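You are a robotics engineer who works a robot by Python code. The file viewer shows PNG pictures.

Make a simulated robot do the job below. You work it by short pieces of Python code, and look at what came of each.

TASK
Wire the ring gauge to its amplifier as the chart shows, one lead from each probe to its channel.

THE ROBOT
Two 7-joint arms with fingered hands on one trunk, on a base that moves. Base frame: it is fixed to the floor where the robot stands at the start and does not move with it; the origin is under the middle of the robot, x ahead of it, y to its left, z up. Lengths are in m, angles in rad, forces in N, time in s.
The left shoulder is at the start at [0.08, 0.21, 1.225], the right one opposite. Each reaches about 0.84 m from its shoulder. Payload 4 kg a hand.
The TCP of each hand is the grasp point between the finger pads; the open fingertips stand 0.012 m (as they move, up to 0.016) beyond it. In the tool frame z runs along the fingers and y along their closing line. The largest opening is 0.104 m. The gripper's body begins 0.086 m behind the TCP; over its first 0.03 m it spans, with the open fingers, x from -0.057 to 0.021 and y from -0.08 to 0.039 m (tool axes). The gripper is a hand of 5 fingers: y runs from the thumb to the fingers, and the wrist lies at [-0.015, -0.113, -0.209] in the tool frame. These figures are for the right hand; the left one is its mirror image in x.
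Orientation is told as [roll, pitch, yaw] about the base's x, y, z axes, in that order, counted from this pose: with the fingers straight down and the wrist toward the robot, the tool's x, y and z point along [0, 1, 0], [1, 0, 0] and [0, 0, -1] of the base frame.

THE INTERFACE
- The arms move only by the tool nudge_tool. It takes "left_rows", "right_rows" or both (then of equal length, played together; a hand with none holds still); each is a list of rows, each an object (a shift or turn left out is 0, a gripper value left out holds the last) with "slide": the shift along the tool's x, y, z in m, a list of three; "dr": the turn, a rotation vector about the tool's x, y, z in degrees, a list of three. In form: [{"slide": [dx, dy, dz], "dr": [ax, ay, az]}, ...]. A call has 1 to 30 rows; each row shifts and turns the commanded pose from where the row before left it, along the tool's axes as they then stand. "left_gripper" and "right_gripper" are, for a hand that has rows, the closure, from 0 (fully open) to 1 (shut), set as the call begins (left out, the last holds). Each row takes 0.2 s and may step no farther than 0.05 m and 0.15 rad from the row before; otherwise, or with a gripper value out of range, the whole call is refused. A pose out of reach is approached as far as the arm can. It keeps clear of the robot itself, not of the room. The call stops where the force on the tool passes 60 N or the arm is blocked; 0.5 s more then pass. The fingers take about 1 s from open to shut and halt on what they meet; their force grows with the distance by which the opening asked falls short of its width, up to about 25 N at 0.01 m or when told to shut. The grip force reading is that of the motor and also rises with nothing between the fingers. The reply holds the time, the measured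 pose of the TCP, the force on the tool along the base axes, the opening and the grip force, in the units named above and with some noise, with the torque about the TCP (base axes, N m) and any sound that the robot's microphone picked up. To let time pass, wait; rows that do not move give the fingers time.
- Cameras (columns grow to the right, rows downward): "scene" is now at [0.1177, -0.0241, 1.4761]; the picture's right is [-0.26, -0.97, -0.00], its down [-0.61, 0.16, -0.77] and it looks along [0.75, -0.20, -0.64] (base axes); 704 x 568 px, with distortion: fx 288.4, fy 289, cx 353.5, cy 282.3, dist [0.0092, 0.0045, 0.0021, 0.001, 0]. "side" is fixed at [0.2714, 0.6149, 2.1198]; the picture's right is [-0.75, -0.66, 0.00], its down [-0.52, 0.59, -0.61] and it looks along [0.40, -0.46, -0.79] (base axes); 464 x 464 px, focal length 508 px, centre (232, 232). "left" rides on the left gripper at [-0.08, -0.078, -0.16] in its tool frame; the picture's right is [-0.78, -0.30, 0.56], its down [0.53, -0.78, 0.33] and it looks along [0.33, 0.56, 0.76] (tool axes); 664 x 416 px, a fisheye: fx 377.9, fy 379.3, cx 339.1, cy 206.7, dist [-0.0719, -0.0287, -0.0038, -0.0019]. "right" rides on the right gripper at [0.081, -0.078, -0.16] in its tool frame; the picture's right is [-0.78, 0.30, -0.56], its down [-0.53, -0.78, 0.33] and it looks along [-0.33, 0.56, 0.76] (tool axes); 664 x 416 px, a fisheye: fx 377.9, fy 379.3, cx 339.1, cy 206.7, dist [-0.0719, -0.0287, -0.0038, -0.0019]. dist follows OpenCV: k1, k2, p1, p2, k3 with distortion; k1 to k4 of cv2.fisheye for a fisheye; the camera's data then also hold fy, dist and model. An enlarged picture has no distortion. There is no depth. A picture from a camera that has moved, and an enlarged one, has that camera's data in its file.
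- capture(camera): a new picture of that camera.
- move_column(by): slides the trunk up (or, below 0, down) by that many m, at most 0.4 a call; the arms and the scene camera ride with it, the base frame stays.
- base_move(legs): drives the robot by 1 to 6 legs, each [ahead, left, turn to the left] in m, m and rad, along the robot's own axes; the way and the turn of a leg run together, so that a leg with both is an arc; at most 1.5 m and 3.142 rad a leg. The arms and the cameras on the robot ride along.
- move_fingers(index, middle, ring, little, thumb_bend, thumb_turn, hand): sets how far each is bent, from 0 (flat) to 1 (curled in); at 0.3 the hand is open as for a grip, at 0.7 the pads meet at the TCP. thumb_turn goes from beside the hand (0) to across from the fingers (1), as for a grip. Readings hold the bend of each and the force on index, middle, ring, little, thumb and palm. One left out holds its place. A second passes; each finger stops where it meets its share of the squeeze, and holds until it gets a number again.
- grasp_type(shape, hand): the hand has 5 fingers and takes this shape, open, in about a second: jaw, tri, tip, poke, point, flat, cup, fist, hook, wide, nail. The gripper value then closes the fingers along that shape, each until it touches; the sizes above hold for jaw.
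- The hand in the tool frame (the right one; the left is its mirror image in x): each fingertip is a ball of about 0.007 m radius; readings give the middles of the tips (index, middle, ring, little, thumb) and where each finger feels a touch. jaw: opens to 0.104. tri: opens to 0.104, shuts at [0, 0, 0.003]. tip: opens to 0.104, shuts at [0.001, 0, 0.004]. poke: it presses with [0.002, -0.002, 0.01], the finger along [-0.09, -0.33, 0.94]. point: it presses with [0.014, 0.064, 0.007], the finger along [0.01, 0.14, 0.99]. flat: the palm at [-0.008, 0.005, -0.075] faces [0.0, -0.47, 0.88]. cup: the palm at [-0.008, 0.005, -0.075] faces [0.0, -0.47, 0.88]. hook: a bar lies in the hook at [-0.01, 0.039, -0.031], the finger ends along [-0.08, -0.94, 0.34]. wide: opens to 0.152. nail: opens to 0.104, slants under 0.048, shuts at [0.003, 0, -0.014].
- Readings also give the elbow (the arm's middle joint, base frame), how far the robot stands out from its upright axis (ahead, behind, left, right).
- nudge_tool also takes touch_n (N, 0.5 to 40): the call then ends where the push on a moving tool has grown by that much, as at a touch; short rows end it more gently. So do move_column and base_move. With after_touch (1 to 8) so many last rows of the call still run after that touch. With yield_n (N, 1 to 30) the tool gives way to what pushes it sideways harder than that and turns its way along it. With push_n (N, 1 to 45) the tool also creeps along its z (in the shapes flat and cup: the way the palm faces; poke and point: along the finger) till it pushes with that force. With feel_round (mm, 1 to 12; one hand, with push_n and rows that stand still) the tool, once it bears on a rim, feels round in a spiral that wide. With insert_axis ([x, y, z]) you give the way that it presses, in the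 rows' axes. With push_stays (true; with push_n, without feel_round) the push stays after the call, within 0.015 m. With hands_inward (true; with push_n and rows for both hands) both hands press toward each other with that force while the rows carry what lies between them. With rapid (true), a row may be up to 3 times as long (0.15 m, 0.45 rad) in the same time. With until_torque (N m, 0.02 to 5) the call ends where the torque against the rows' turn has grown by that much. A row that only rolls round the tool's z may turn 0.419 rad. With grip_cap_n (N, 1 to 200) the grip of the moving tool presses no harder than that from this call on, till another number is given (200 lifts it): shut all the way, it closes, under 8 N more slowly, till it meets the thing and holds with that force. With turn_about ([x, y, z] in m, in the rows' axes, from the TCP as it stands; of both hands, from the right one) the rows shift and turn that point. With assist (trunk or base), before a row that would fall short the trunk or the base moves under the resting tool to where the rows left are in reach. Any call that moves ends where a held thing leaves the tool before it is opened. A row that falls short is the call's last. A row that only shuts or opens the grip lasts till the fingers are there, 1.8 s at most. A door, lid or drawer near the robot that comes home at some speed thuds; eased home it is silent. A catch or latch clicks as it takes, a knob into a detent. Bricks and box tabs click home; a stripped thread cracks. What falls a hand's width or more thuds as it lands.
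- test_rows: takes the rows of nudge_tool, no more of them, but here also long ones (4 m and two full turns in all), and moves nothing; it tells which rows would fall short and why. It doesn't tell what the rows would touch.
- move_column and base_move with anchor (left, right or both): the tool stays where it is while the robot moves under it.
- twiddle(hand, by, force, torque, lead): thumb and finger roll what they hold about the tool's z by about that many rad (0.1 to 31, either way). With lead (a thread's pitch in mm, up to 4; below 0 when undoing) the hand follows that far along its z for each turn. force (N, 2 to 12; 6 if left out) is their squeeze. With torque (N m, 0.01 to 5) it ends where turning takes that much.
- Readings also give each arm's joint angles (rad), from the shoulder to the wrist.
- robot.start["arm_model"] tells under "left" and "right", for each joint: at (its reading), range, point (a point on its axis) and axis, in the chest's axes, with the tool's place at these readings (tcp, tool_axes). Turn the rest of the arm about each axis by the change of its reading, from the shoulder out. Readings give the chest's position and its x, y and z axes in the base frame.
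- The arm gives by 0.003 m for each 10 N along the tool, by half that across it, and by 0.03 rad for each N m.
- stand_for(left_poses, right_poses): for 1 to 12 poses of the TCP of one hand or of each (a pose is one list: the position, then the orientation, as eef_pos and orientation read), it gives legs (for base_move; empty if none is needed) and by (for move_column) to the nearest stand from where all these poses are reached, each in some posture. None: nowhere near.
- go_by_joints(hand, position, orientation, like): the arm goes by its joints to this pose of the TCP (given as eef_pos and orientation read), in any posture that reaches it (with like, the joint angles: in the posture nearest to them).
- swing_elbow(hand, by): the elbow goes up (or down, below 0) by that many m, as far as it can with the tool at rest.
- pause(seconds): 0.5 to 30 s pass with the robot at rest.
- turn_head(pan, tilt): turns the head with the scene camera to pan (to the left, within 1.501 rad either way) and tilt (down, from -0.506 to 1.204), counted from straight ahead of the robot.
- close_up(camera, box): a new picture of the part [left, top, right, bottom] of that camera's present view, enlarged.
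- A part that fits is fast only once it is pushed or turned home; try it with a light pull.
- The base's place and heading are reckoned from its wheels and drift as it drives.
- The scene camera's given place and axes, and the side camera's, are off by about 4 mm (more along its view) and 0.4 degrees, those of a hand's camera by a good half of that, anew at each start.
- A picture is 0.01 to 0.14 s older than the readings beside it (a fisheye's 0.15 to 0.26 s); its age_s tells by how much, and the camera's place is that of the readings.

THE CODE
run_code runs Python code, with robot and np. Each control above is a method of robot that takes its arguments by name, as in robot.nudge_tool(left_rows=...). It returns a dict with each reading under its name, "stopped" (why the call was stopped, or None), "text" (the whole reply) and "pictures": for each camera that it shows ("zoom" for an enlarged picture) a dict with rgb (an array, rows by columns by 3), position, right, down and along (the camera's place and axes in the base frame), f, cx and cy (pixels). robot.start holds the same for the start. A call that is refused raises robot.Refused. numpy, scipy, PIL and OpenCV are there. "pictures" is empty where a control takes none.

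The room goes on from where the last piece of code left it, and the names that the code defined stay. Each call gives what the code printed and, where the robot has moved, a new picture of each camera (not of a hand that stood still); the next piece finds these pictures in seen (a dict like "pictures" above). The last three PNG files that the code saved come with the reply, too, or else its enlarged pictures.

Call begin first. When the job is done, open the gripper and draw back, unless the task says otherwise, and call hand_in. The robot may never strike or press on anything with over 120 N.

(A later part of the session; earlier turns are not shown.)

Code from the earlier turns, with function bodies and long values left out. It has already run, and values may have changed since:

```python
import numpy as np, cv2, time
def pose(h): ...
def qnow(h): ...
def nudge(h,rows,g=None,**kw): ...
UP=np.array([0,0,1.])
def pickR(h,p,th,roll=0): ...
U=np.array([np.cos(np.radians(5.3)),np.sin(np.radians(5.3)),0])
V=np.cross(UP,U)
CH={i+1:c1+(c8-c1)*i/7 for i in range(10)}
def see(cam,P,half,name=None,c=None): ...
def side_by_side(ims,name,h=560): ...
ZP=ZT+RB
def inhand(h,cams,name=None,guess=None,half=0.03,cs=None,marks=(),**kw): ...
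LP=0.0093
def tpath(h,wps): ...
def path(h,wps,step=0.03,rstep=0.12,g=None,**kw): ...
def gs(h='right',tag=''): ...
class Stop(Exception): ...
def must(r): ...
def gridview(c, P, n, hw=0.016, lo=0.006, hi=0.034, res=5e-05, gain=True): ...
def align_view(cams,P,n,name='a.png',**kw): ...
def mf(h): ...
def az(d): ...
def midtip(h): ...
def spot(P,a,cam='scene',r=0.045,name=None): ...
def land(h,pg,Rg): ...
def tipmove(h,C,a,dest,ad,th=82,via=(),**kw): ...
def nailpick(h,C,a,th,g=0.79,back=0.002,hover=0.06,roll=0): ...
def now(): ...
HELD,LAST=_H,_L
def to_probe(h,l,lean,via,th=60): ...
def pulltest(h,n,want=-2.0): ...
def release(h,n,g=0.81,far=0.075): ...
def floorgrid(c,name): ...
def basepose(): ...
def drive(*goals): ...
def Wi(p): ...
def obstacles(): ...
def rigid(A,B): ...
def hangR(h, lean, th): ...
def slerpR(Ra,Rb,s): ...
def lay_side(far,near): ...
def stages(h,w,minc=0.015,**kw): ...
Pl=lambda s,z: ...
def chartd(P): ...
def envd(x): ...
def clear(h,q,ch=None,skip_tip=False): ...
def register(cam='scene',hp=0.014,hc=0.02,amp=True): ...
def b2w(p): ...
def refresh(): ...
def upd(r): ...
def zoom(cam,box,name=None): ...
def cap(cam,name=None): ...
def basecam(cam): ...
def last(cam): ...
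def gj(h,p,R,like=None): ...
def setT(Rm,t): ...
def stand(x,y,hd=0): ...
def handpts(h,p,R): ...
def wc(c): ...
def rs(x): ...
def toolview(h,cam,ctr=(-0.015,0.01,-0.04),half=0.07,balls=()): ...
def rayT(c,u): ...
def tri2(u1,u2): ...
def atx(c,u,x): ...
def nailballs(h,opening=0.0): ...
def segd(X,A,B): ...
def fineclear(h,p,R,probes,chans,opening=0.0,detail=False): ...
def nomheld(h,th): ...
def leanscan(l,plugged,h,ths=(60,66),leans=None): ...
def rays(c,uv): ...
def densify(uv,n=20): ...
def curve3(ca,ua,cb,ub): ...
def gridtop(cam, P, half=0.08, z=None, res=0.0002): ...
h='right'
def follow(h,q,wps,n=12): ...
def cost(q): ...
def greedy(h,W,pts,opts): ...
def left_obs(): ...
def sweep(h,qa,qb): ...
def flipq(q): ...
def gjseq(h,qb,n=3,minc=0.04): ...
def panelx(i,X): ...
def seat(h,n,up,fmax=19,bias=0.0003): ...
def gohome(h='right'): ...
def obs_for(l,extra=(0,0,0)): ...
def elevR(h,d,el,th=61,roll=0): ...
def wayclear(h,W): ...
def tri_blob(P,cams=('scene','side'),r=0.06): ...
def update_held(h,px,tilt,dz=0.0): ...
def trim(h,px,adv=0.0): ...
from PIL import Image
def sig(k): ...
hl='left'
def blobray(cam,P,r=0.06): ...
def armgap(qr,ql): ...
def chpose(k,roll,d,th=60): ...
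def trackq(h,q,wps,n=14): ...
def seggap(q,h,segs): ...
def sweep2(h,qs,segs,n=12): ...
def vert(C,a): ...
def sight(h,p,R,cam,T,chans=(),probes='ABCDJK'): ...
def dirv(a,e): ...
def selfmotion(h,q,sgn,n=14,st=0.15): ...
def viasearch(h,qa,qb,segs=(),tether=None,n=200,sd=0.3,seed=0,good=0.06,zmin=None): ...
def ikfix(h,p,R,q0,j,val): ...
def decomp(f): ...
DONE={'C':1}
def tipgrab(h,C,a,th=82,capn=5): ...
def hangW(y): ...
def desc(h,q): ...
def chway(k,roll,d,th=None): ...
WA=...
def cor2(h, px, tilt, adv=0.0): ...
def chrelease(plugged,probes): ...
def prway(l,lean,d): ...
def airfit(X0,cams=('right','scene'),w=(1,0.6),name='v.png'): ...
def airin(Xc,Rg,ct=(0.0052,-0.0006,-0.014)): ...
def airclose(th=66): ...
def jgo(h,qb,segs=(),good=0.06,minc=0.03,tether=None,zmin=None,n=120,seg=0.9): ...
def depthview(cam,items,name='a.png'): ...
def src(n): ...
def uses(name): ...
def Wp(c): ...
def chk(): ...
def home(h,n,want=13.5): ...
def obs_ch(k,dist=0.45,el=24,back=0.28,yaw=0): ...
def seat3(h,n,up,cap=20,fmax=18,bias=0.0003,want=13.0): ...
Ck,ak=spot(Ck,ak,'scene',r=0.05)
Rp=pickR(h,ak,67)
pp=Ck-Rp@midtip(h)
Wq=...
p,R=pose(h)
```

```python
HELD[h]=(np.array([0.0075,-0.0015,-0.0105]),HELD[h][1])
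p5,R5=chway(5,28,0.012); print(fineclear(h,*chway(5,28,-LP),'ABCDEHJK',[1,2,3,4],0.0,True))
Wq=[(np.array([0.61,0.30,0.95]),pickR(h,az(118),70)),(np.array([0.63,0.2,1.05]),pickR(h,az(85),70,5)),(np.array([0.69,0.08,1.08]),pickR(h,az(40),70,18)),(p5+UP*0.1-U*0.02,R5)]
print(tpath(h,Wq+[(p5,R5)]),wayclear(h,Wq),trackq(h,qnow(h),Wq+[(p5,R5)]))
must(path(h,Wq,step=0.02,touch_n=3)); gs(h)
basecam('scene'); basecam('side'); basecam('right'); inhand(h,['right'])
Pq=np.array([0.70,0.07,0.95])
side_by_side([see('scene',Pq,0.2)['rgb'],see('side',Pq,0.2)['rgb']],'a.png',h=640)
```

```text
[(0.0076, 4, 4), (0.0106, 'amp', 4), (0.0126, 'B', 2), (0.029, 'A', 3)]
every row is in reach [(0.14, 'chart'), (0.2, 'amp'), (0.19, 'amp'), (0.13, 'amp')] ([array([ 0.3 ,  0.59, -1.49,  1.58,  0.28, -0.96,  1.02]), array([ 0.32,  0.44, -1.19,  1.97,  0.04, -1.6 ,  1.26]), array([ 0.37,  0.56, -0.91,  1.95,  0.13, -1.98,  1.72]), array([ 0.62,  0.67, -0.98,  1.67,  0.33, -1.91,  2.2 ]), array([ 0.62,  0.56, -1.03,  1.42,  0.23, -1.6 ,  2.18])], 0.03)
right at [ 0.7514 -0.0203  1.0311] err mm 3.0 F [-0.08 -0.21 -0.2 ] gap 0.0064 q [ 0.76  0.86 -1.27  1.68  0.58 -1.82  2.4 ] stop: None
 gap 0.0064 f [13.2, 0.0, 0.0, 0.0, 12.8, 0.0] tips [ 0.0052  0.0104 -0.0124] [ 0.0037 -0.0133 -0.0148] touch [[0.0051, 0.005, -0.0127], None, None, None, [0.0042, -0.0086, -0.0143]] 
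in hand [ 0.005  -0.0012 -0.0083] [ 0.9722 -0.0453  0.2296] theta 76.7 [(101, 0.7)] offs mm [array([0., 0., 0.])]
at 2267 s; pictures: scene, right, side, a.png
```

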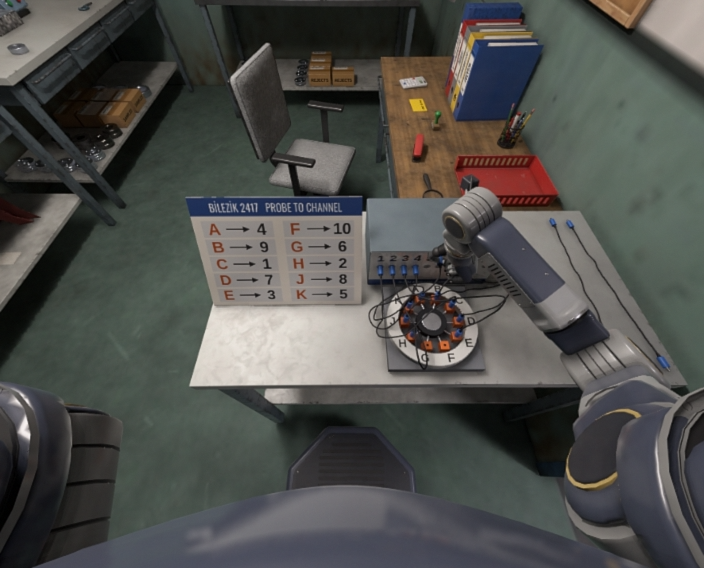

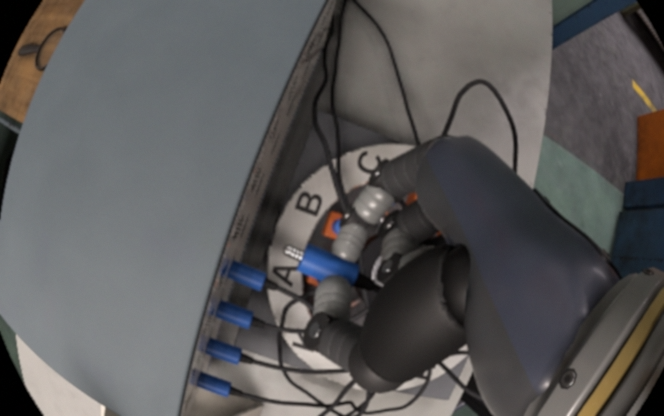

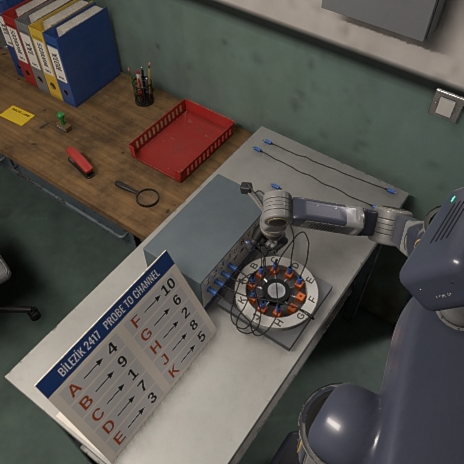

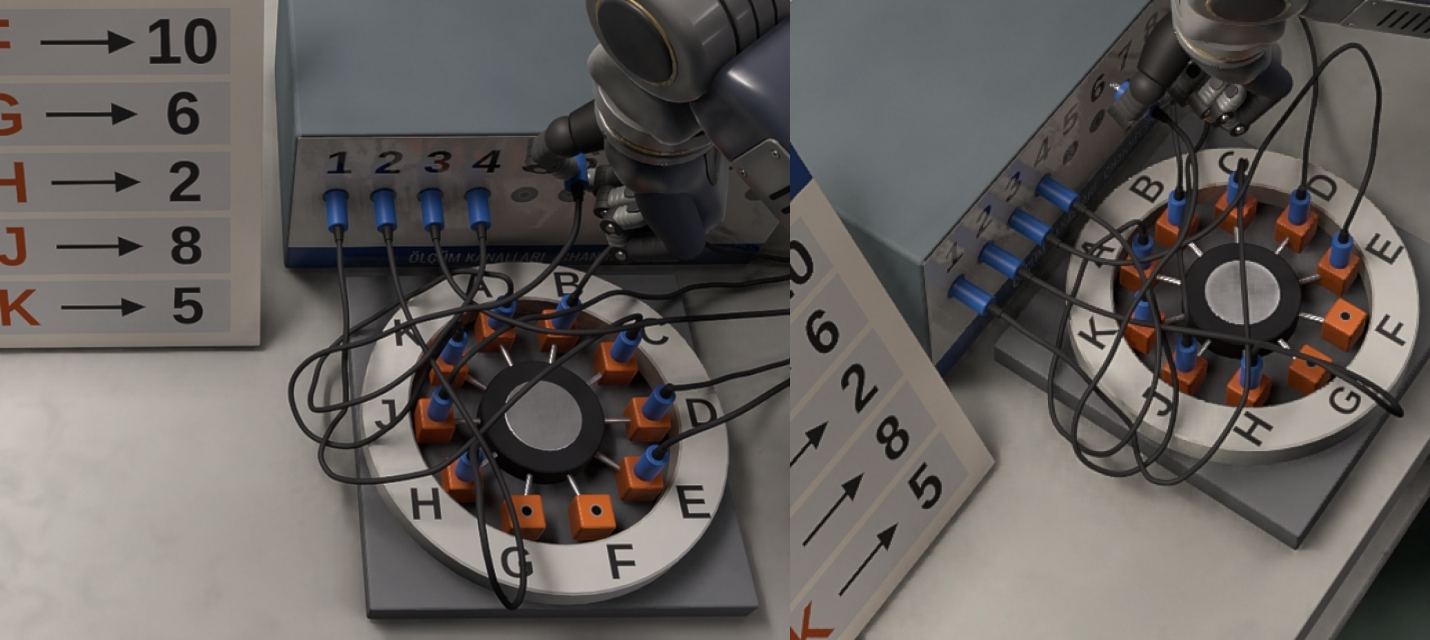

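```python
HELD[h]=(np.array([0.007,-0.0013,-0.0105]),HELD[h][1])
po,Ro=obs_ch(5,0.47,25,0.33,0)
Wl=[(np.array([0.54,0.47,1.21]),slerpR(pose(hl)[1],Ro,0.5)),(po,Ro)]
print(tpath(hl,Wl),wayclear(hl,Wl), trackq(hl,qnow(hl),Wl))
must(path(hl,Wl,step=0.03))
p5,R5=chway(5,28,0.013)
must(path(h,[(p5+UP*0.04,R5),(p5,R5)],step=0.006,touch_n=3)); gs(h); print(mf(h))
for c_ in ('left','right','side','scene'): basecam(c_)
align_view(['right','left','side'],CH[5],-U)
```

```text
every row is in reach [(0.31, 'table'), (0.12, 'chart')] (None, 0.0026465806345764543)
left at [0.696  0.1929 1.1583] err mm 2.9 F [-0.07  0.8   0.5 ] gap 0.0053 q [ 0.74  0.7  -1.    1.43  2.06 -1.4  -2.15] stop: None
right at [ 0.7653 -0.0175  0.9322] err mm 2.3 F [ 0.32 -0.17  0.2 ] gap 0.0077 q [ 0.74  0.78 -1.38  1.42  0.53 -1.55  2.3 ] stop: None
 gap 0.0077 f [6.1, 0.0, 0.0, 0.1, 6.0, 0.1] tips [ 0.0046  0.0108 -0.0145] [ 0.0025 -0.0139 -0.0153] touch [[0.004, 0.0053, -0.0128], None, None, None, [0.0025, -0.0074, -0.0141]] 
[ 0.32 -0.17  0.2 ]
panel width 641 20 px/mm; e [array([-0.1017,  0.9928,  0.064 ]), array([-0.0424,  0.4142, -0.9092]), array([-0.0882,  0.8613, -0.5004])]
at 2277 s; pictures: scene, right, left, side, a.png
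```

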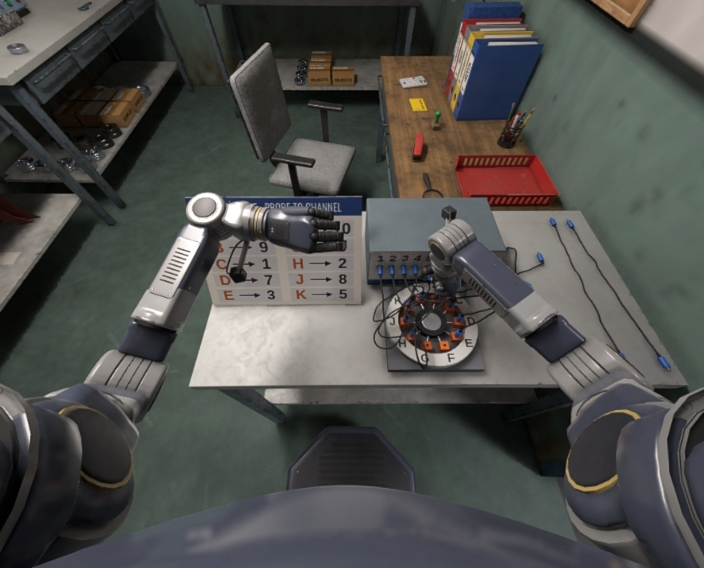

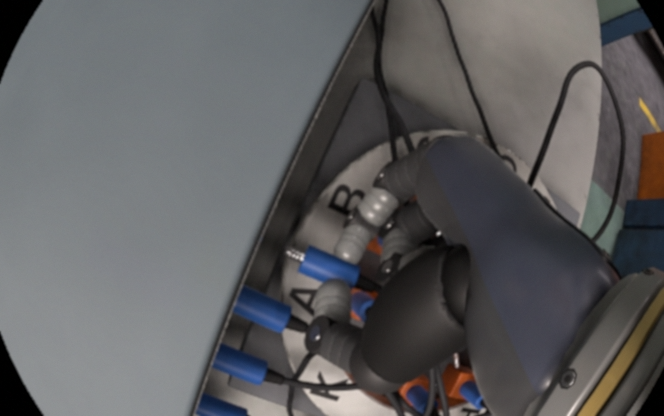

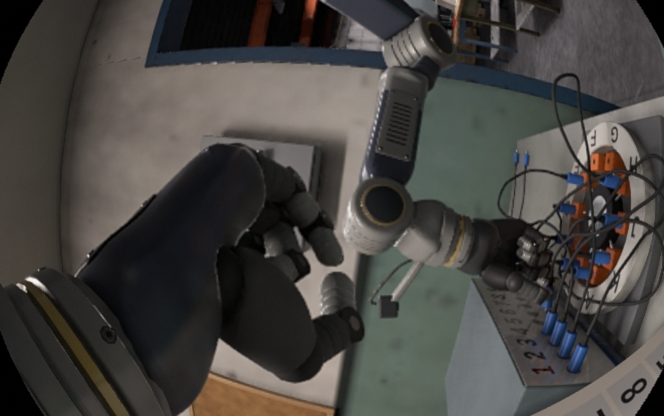

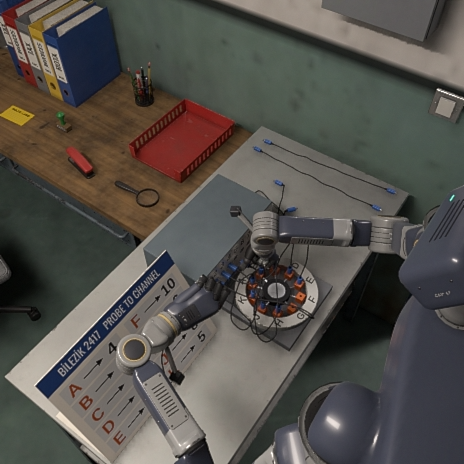

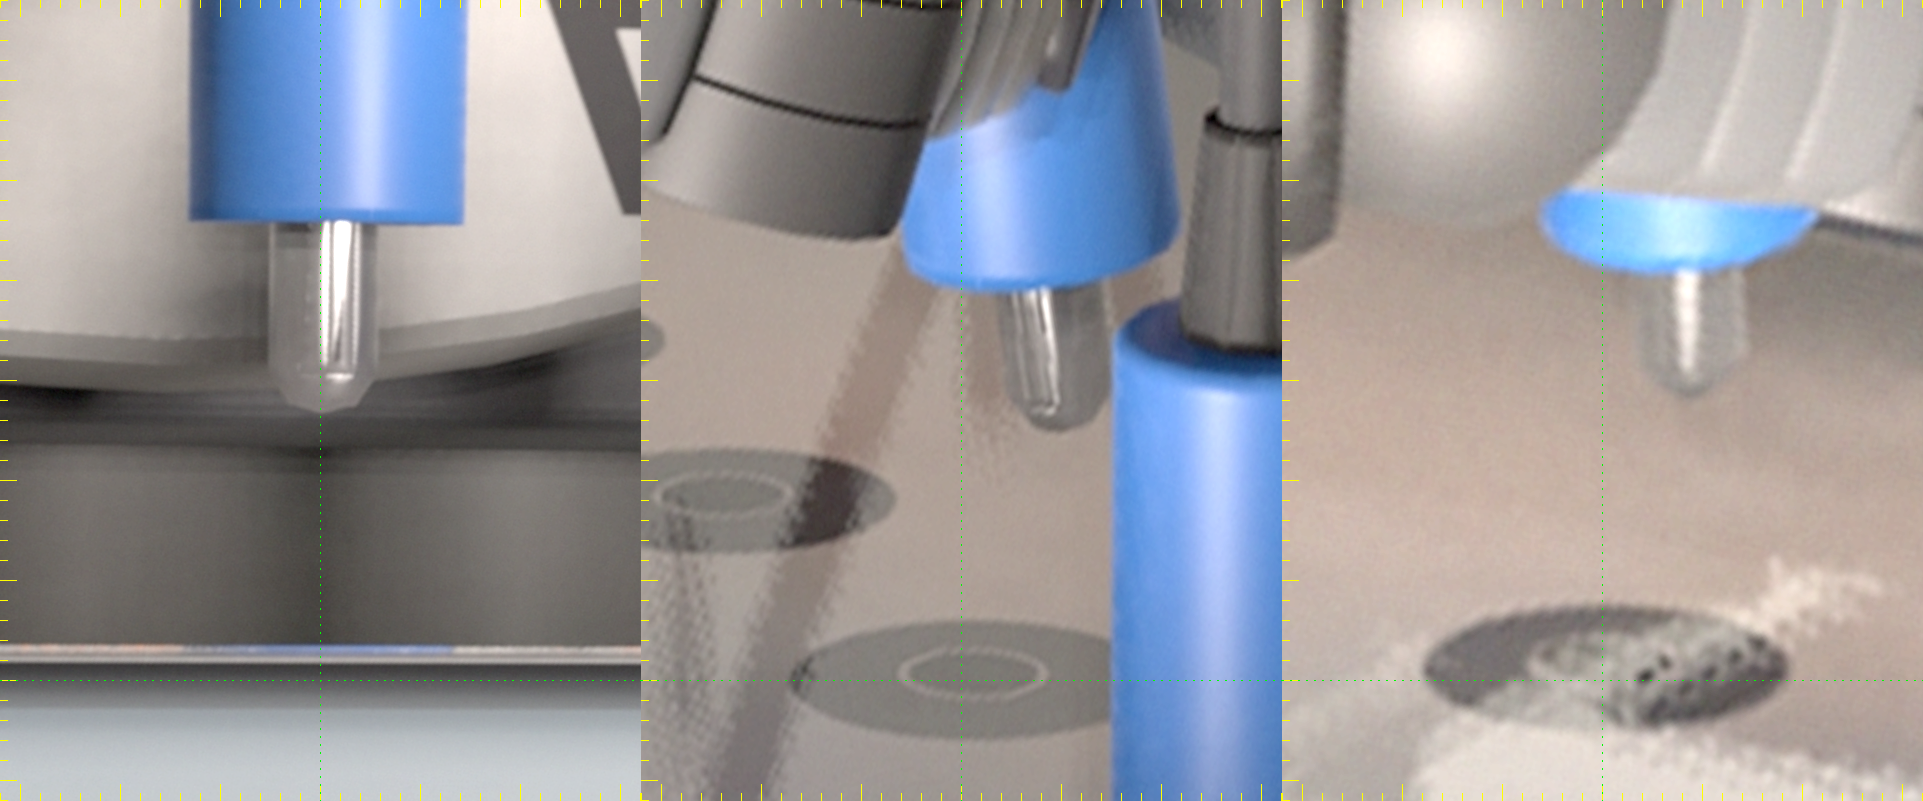

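```python
nudge(h,[{}]*4,g=1.0,grip_cap_n=200); gs(h)
cor2(h,[52,88,85],[-0.7,5.4,2.3],0.005)
upd(robot.pause(seconds=0.5)); print(mf(h)); gs(h)
for c_ in ('left','right','side'): basecam(c_)
align_view(['right','left','side'],CH[5],-U)
```

```text
gap 0.0066 f [10.2, 0.0, 0.1, 0.1, 9.8, 0.0] tips [ 0.0023  0.01   -0.0127] [ 0.0029 -0.0131 -0.0149] touch [[0.0035, 0.0052, -0.0122], None, None, None, [0.0015, -0.0072, -0.0139]] 
shift mm [ 6.53 -2.41  0.83] turn [ 0.6 -5.9  0.5]
[0.11 0.34 0.6 ]
 gap 0.0063 f [11.1, 0.0, 0.0, 0.1, 11.1, 0.1] tips [ 0.0023  0.01   -0.0127] [ 0.0029 -0.0131 -0.0149] touch [[0.0031, 0.0046, -0.0123], None, None, None, [0.0029, -0.0075, -0.0128]] 
panel width 641 20 px/mm; e [array([-0.1016,  0.992 ,  0.0749]), array([-0.0424,  0.4142, -0.9092]), array([-0.0882,  0.8613, -0.5004])]
at 2283 s; pictures: scene, right, side, a.png
```

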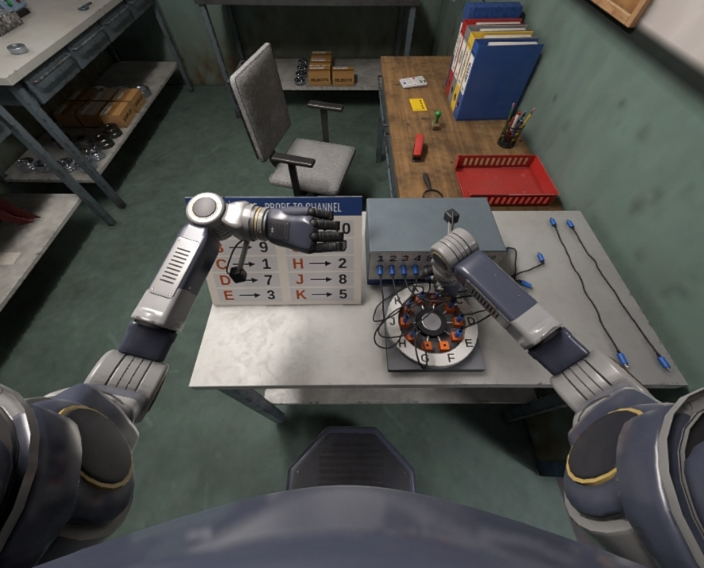

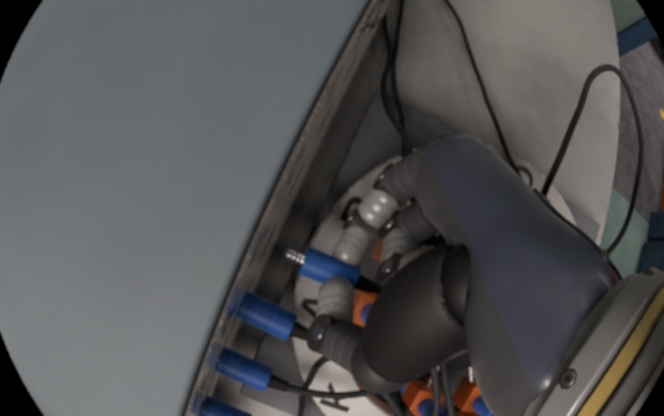

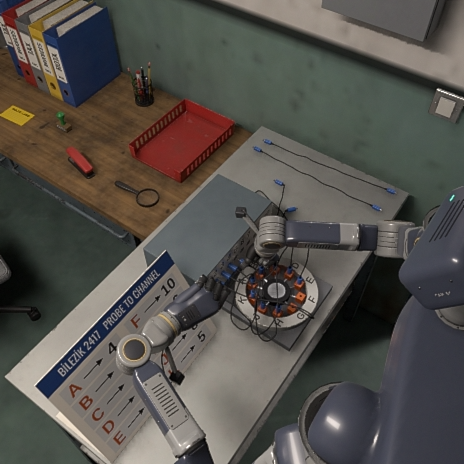

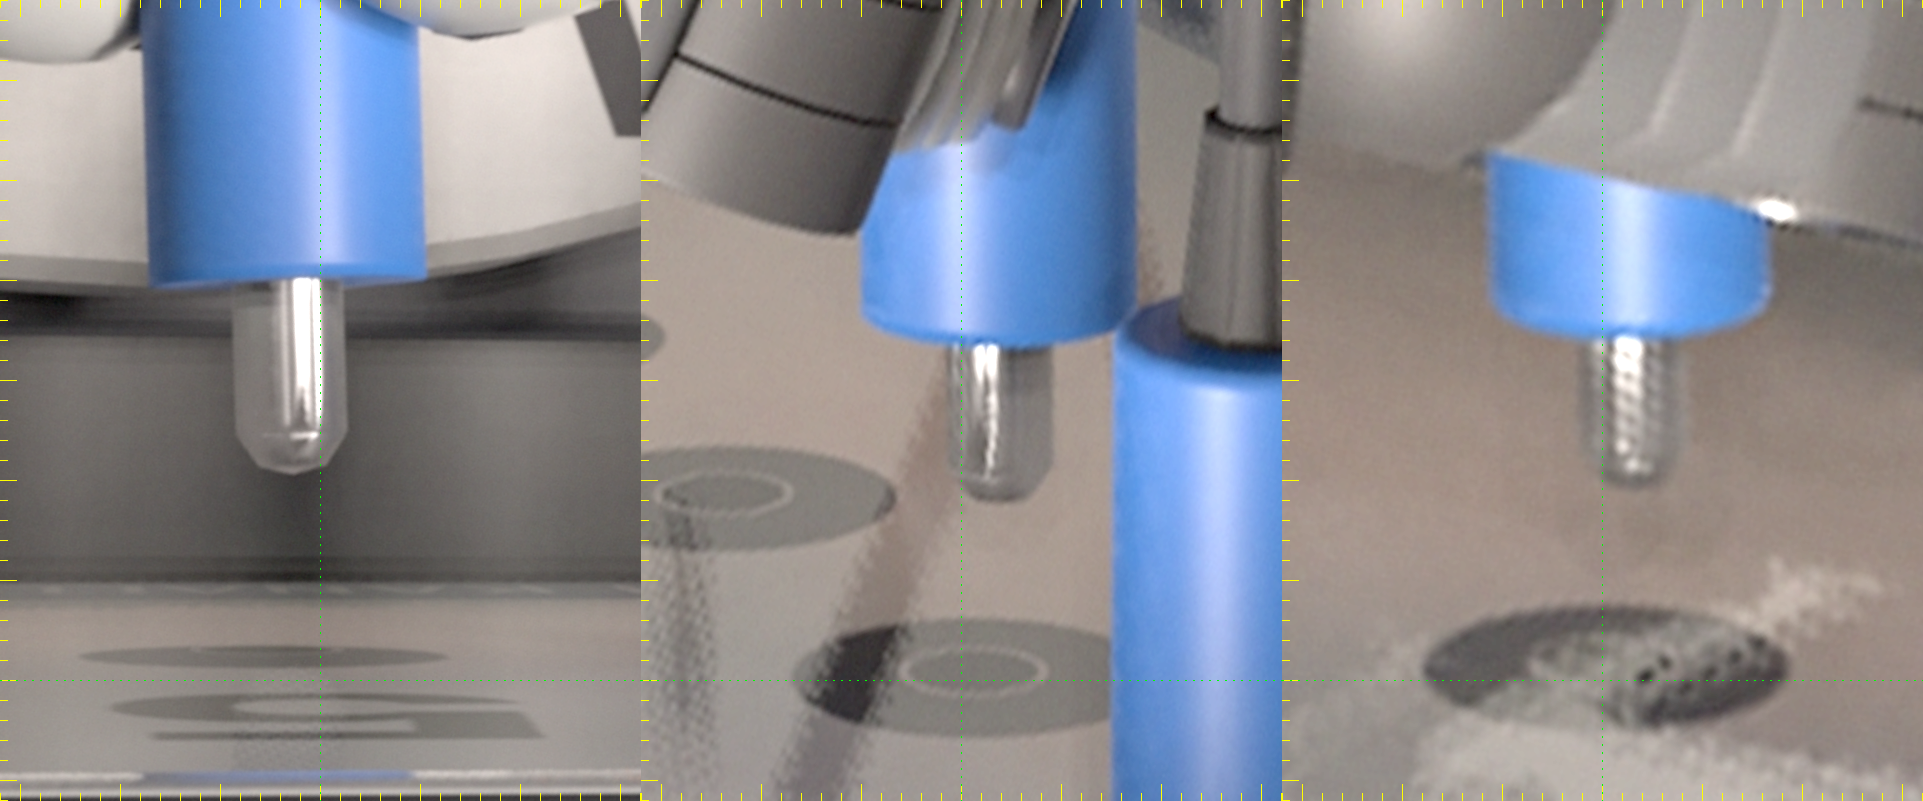

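```python
cor2(h,[28,27,30],[1.8,0.1,1.3],0.005)
upd(robot.pause(seconds=0.5)); print(mf(h)); gs(h)
for c_ in ('left','right','side'): basecam(c_)
align_view(['right','left','side'],CH[5],-U)
```

```text
shift mm [ 5.03 -0.09  1.07] turn [-0.1  0.7 -1.8]
[-0.08  0.58  0.07]
 gap 0.0055 f [13.3, 0.0, 0.0, 0.0, 12.5, 0.1] tips [ 0.0023  0.01   -0.0127] [ 0.0029 -0.0131 -0.0149] touch [[0.0026, 0.004, -0.011], None, None, None, [0.0034, -0.0074, -0.0121]] 
panel width 641 20 px/mm; e [array([-0.1016,  0.9915,  0.0809]), array([-0.0424,  0.4142, -0.9092]), array([-0.0882,  0.8613, -0.5004])]
at 2284 s; pictures: scene, right, side, a.png
```

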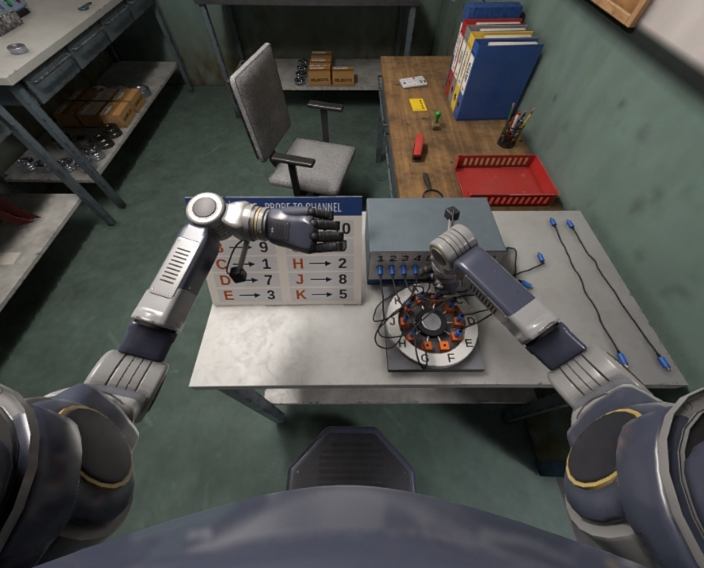

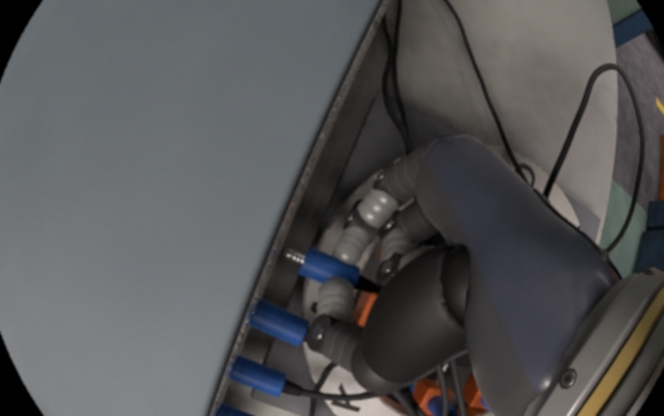

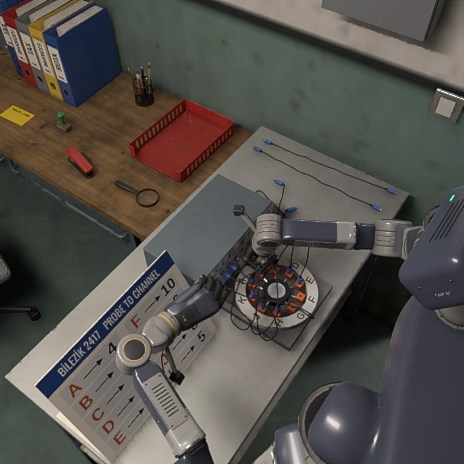

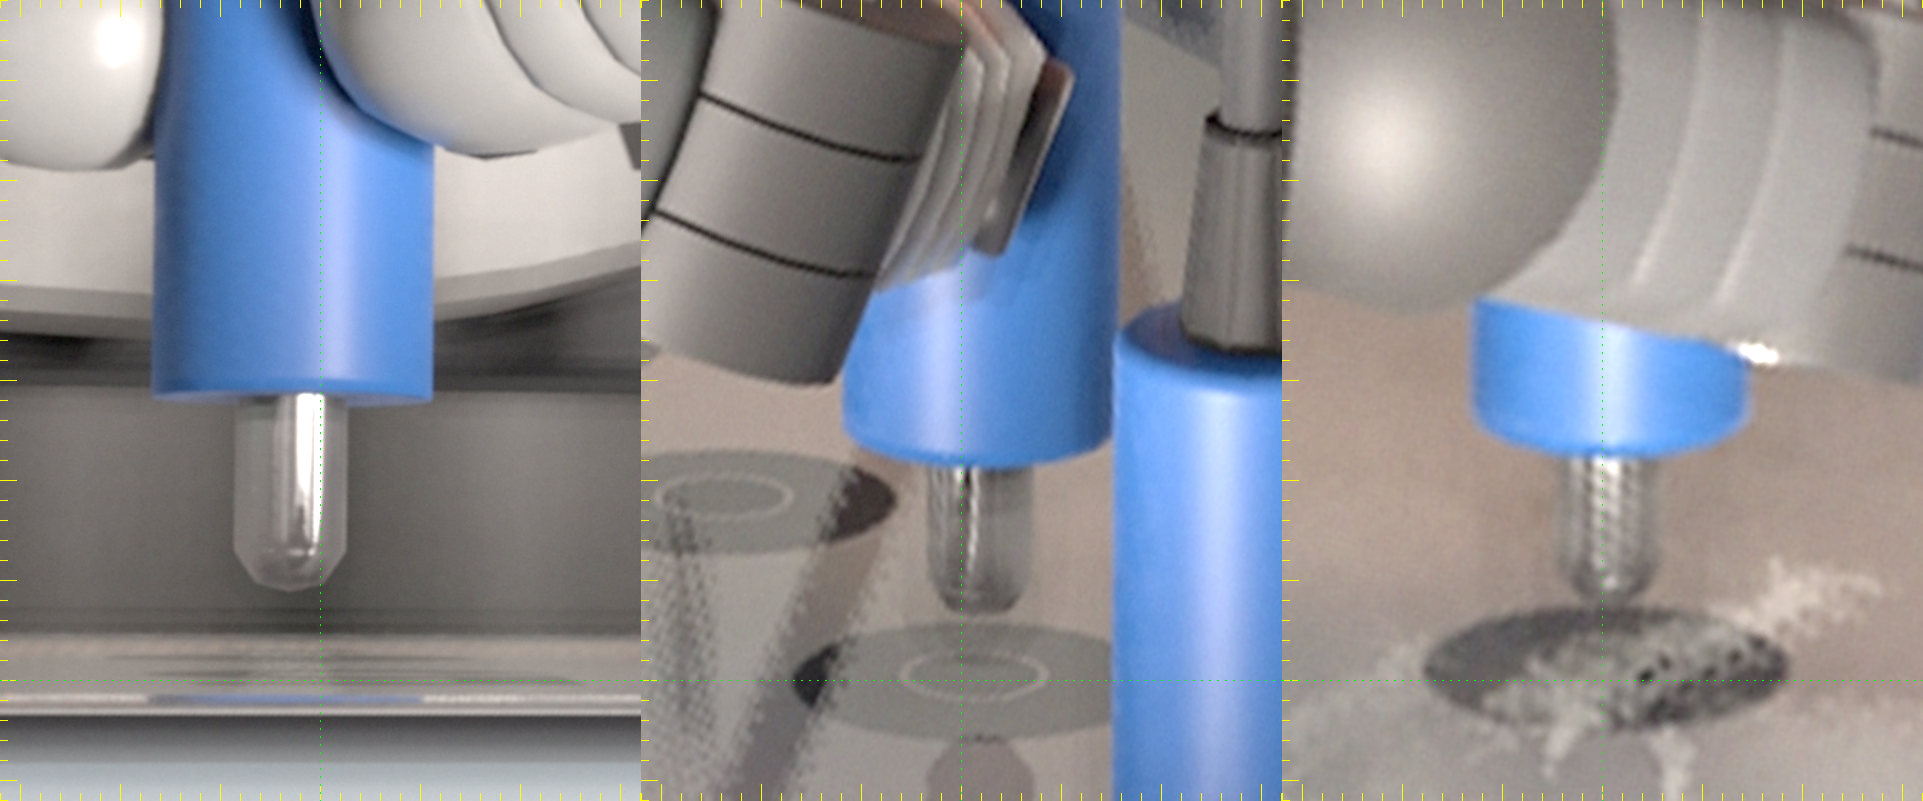

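```python
cor2(h,[0,6,3],[0,0,0],0.0)
sn=seat3(h,-U,0.0031,cap=200)
for c_ in ('left','right','side'): basecam(c_)
align_view(['right','left','side'],CH[5],-U)
```

```text
shift mm [ 0.   -0.01  0.31] turn [0. 0. 0.]
  depth 0.7 push 2.3 side 1.8 (thumb 1.7) grip [22.5, 22.3] 
  depth 2.6 push 4.2 side 1.2 (thumb 1.0) grip [23.8, 21.8] 
  depth 4.3 push 5.6 side 0.5 (thumb 0.5) grip [23.5, 21.6] 
  depth 6.2 push 7.4 side 0.6 (thumb -0.3) grip [24.3, 21.6] 
  depth 6.7 push 9.2 side 0.4 (thumb 0.3) grip [24.2, 21.8] 
  depth 9.3 push 10.0 side 1.0 (thumb -0.6) grip [24.9, 22.0] 
   HEARD snap
  depth 11.0 push 8.5 side 1.1 (thumb -1.0) grip [24.9, 22.6] 
  depth 11.3 push 12.3 side 1.0 (thumb -0.8) grip [25.5, 22.7] 
  depth 12.5 push 14.2 side 1.2 (thumb -0.1) grip [25.6, 23.6] 
snap True
panel width 641 20 px/mm; e [array([-0.1016,  0.9914,  0.0823]), array([-0.0428,  0.4181, -0.9074]), array([-0.0882,  0.8613, -0.5004])]
at 2296 s; pictures: scene, right, side, a.png
```

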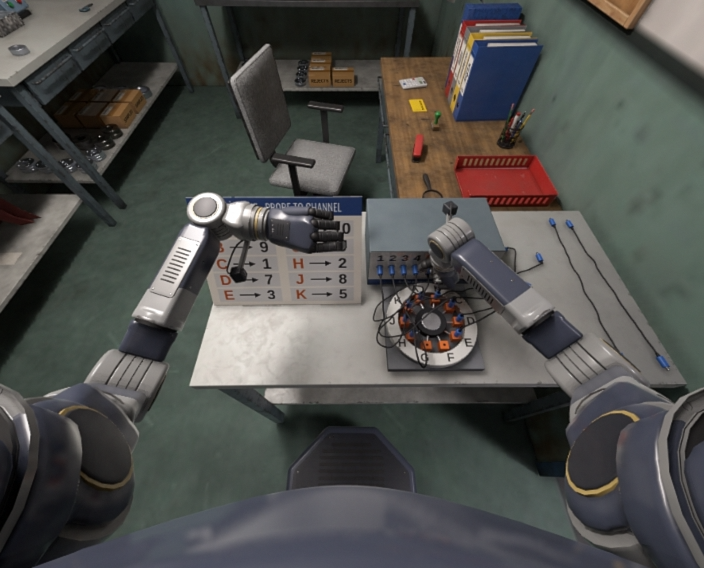

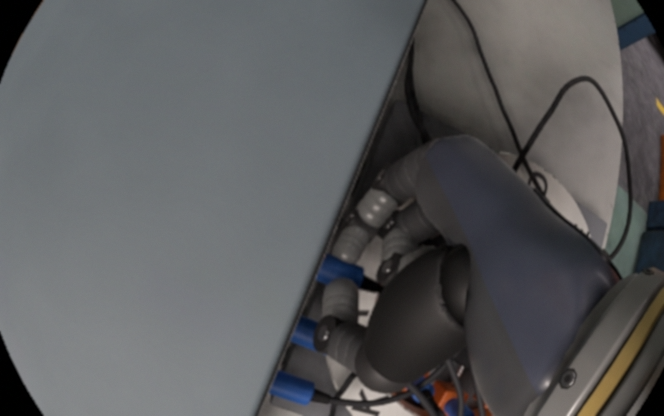

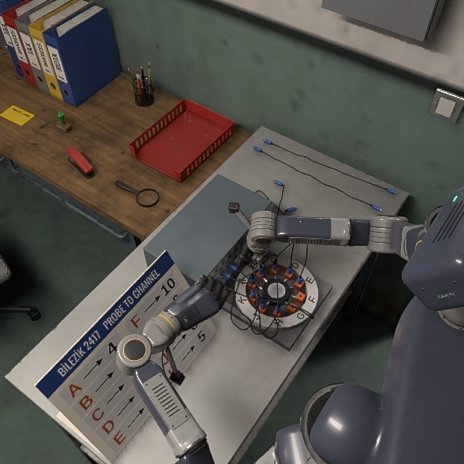

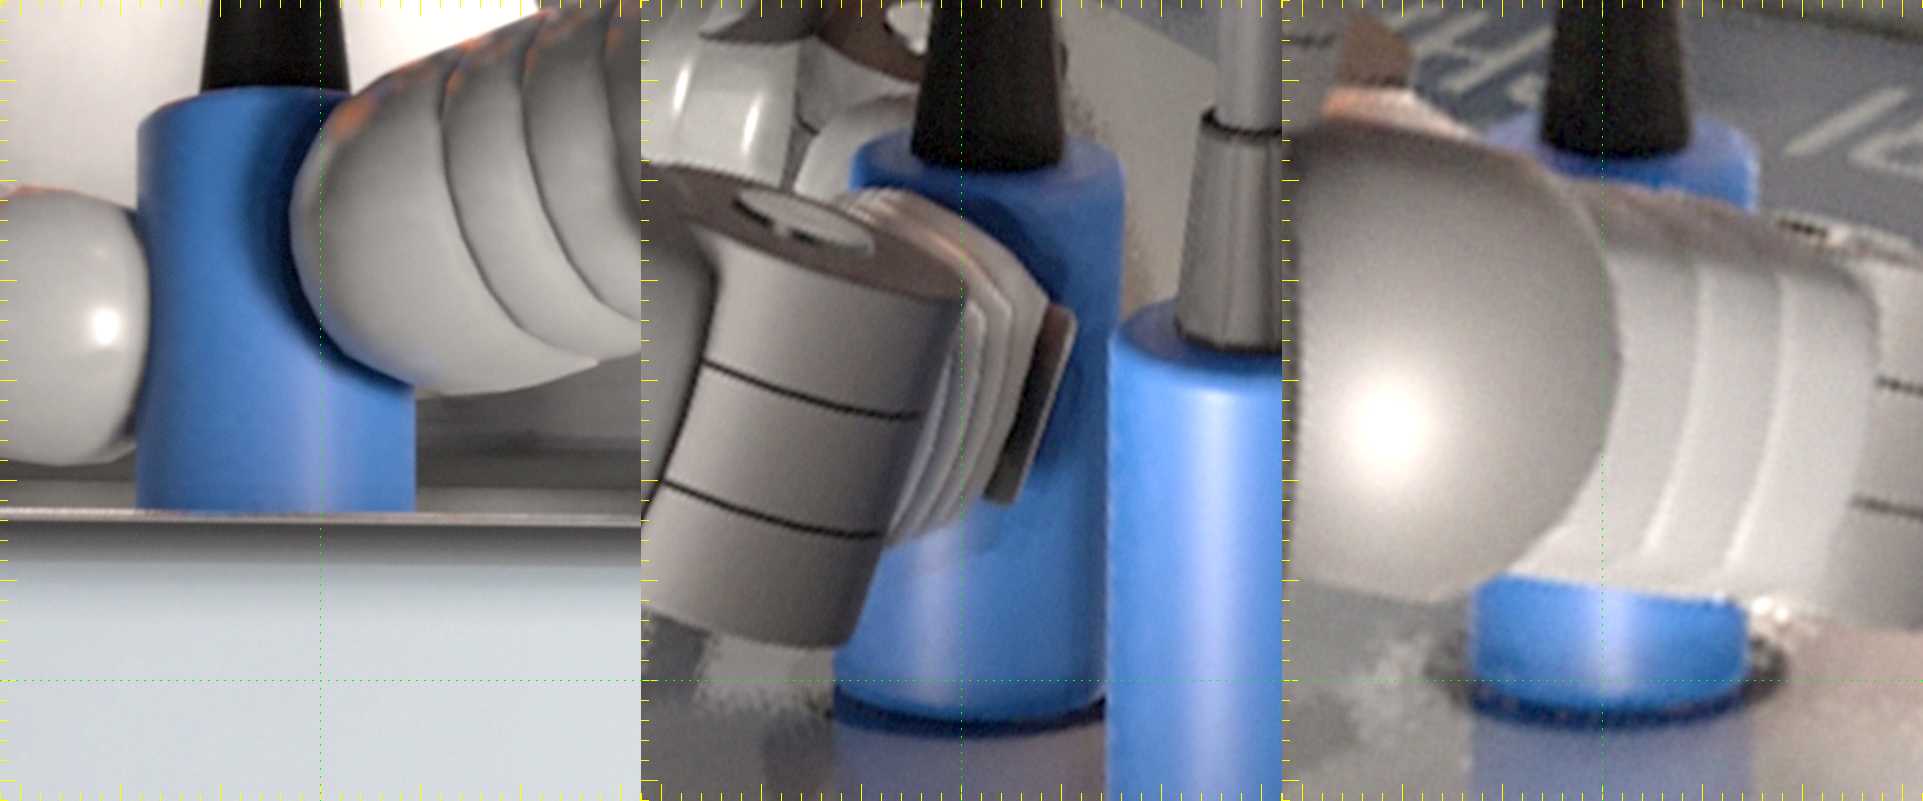

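```python
home(h,-U,16.5)
basecam('side'); ia=gridview(see('side',CH[5]-U*0.013,0.028),CH[5],-U)[0]
chrelease([1,2,3,4],'ABCDEHJK'); DONE['K']=5
p,R=pose(h); must(path(h,[(p+UP*0.06-U*0.01-V*0.02,R)],step=0.015,touch_n=2.5))
p,R=pose(hl); must(path(hl,[(p+UP*0.06-U*0.08+V*0.12,R)],step=0.03))
depthview('side',[(CH[k],-U) for k in (1,2,3,4,5)])
```

```text
home 14.9 N None
 home 17.1 N None
pull -2.6 N after 4.8 mm
every row is in reach [(0.0149, 'amp', 0), (0.0232, 'amp', 0), (0.054, 'amp', 0)]
right at [ 0.7607 -0.0517  1.0432] err mm 1.8 F [ 0.46  0.44 -0.6 ] gap 0.02 q [ 0.87  0.89 -1.27  1.7   0.61 -1.77  2.28] stop: None
right at [ 0.7514 -0.0742  1.1037] err mm 2.1 F [ 0.43  0.84 -0.3 ] gap 0.02 q [ 0.92  1.04 -1.22  1.78  0.78 -1.87  2.3 ] stop: None
left at [0.605  0.3037 1.2187] err mm 1.4 F [ 0.14 -0.49 -1.5 ] gap 0.0053 q [ 1.16  0.67 -0.95  1.7   2.18 -1.71 -1.93] stop: None
at 2315 s; pictures: scene, right, left, side
```

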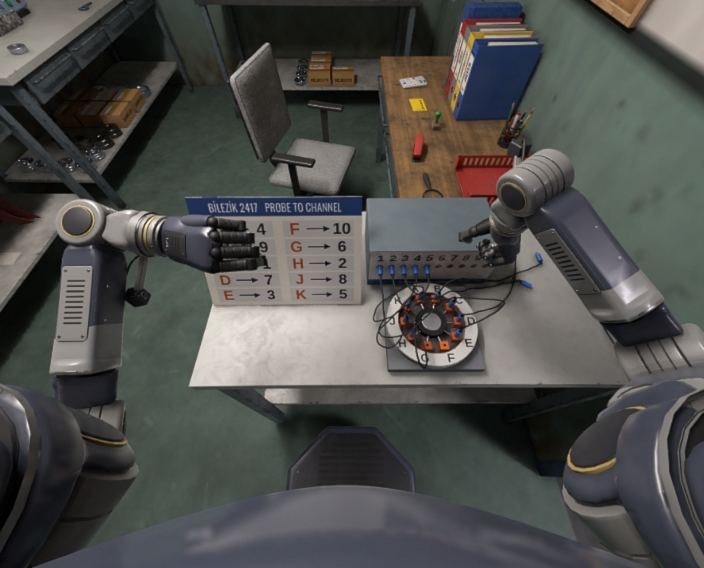

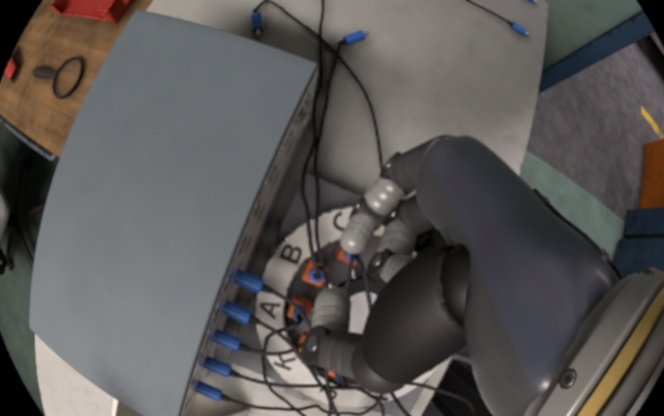

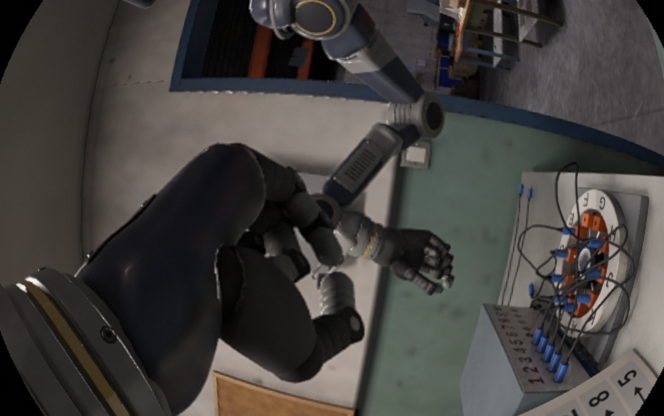

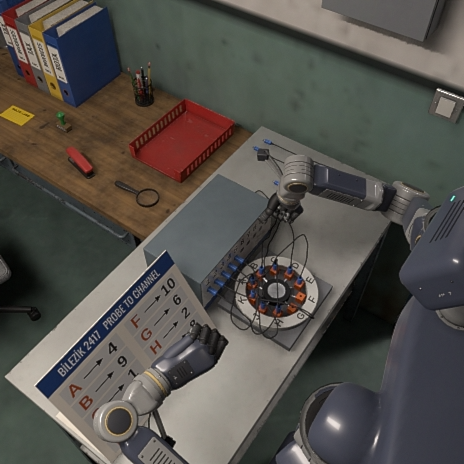

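```python
r=upd(robot.base_move(legs=[[0.003,-0.13,0]],touch_n=5)); print(r['stopped'], pose(h)[0], pose(hl)[0])
try: register()
except Stop as e: print(e)
depthview('side',[(CH[k],-U) for k in (1,2,3,4,5)],'d.png')
basecam('scene'); Image.fromarray(see('scene',np.array([0.8,-0.35,0.87]),0.33)['rgb']).save('b.png')
```

```text
None [ 0.7663 -0.2041  1.1044] [0.6172 0.1727 1.2193]
resid mm [0.3 0.2 0.  0.1 0.2 0.3 0.1]
resid mm [0.3 0.2 0.  0.1 0.2 0.3 0.1]
re-registered: yaw -0.33 ring shift mm [ 0.6 -1.9  0. ]
at 2318 s; pictures: scene, right, left, side, b.png
```

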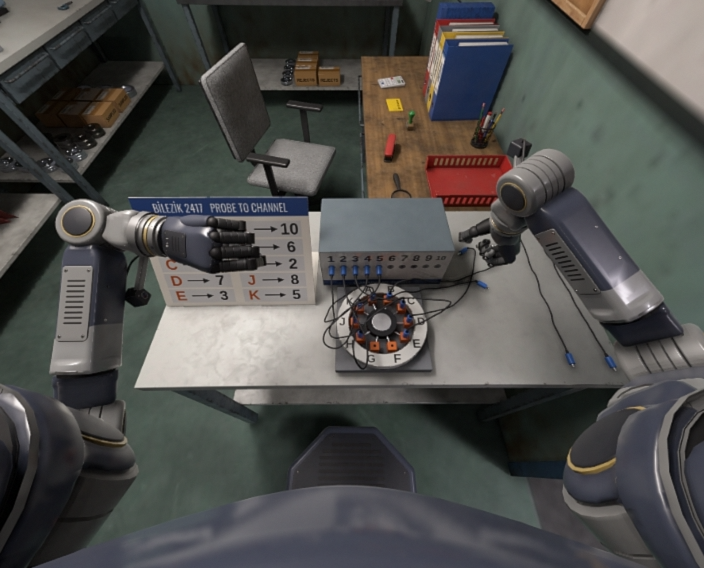

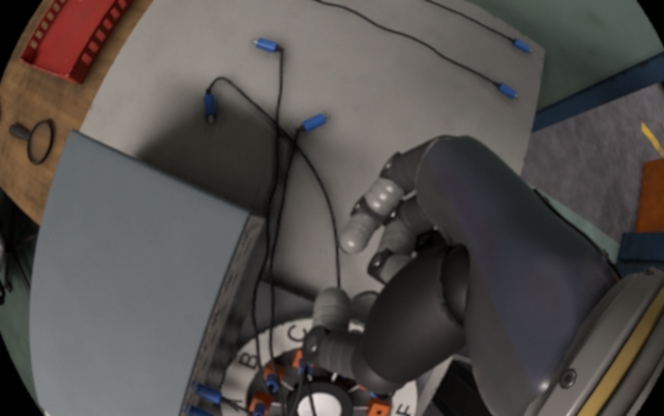

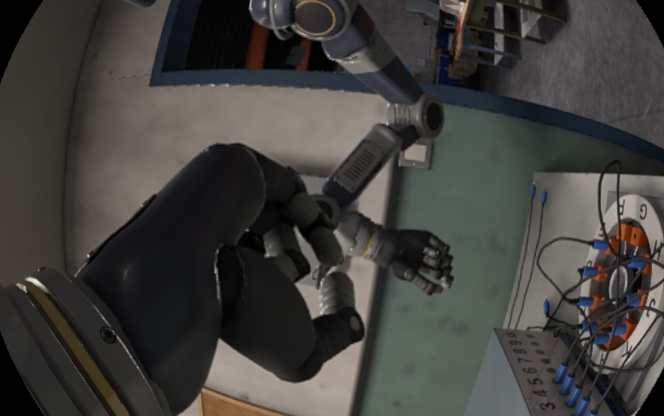

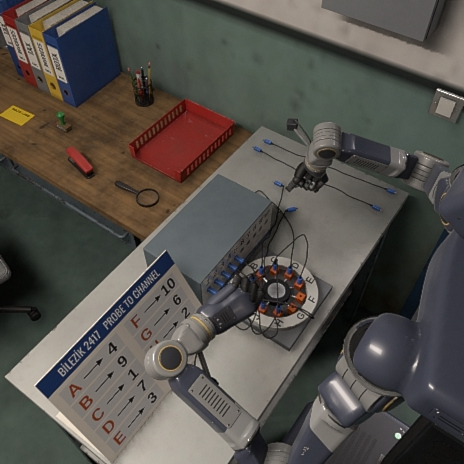

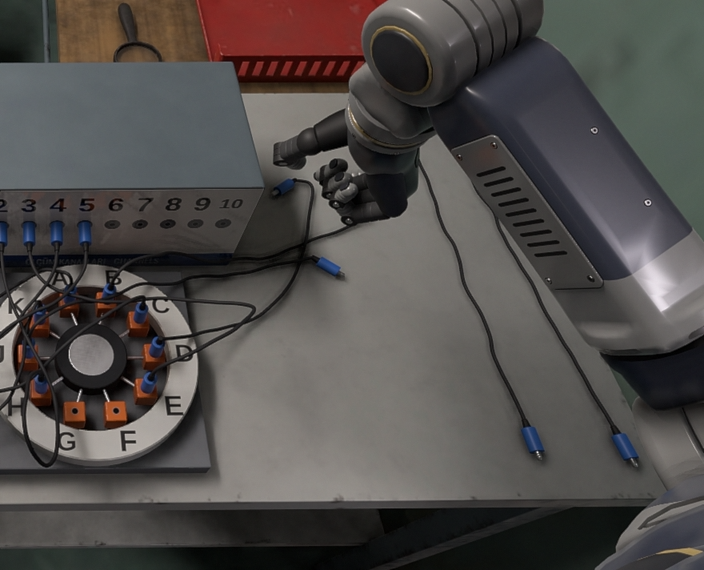

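```python
im=Image.open('d.png'); im.resize((im.width*3//4,im.height*3//4)).save('d.png')
C7,a7=spot(np.array([0.626,-0.521,ZP]),az(185),'scene',r=0.045,name='a.png')
C8,a8=spot(np.array([0.626,-0.617,ZP]),az(185),'scene',r=0.045)
Rt=pickR(h,-a7,82); pt=C7-Rt@np.array([0,0,0.004])
Wq=[(np.array([0.70,-0.40,1.08]),pickR(h,-a7,82,10)),(pt+UP*0.09,Rt),(pt,Rt),(np.array([0.606,-0.372,0.875]),pickR(h,az(-14),82))]
print(tpath(h,Wq),wayclear(h,Wq),trackq(h,qnow(h),Wq))
print(WA)
```

```text
spot [ 0.6267 -0.5209  0.8575] az 185 [(227, 0.81)] others []
spot [ 0.6281 -0.6186  0.8575] az 190 [(226, 0.83)] others []
every row is in reach [(0.2, 'cab'), (0.16, 'wall'), (0.08, 'table'), (0.09, 'table')] ([array([ 1.38,  1.53, -1.75,  1.79,  1.01, -1.51,  2.1 ]), array([ 1.67,  1.31, -2.1 ,  1.64,  0.5 , -1.16,  2.07]), array([ 1.65,  1.06, -2.14,  1.4 ,  0.3 , -1.04,  2.08]), array([ 1.52,  0.79, -2.07,  1.64,  0.18, -1.67,  2.46])], 0.19)
[(array([ 0.97, -0.33,  1.52]), array([[ 0.037 ,  0.7071,  0.7061],
       [ 0.037 , -0.7071,  0.7061],
       [ 0.9986,  0.    , -0.0523]])), (array([ 0.8 , -0.08,  1.53]), array([[ 0.0091,  0.9848,  0.1734],
       [ 0.0515, -0.1736,  0.9835],
       [ 0.9986,  0.    , -0.0523]])), (array([0.645, 0.15 , 1.5  ]), array([[-0.0181,  0.9781, -0.2071],
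       [ 0.0853,  0.2079,  0.9744],
       [ 0.9962, -0.    , -0.0872]])), (array([0.635, 0.16 , 1.43 ]), array([[-0.0226,  0.9659, -0.2578],
       [ 0.0842,  0.2588,  0.9623],
       [ 0.9962,  0.    , -0.0872]]))]
at 2318 s; pictures: scene, side, d.png, a.png
```

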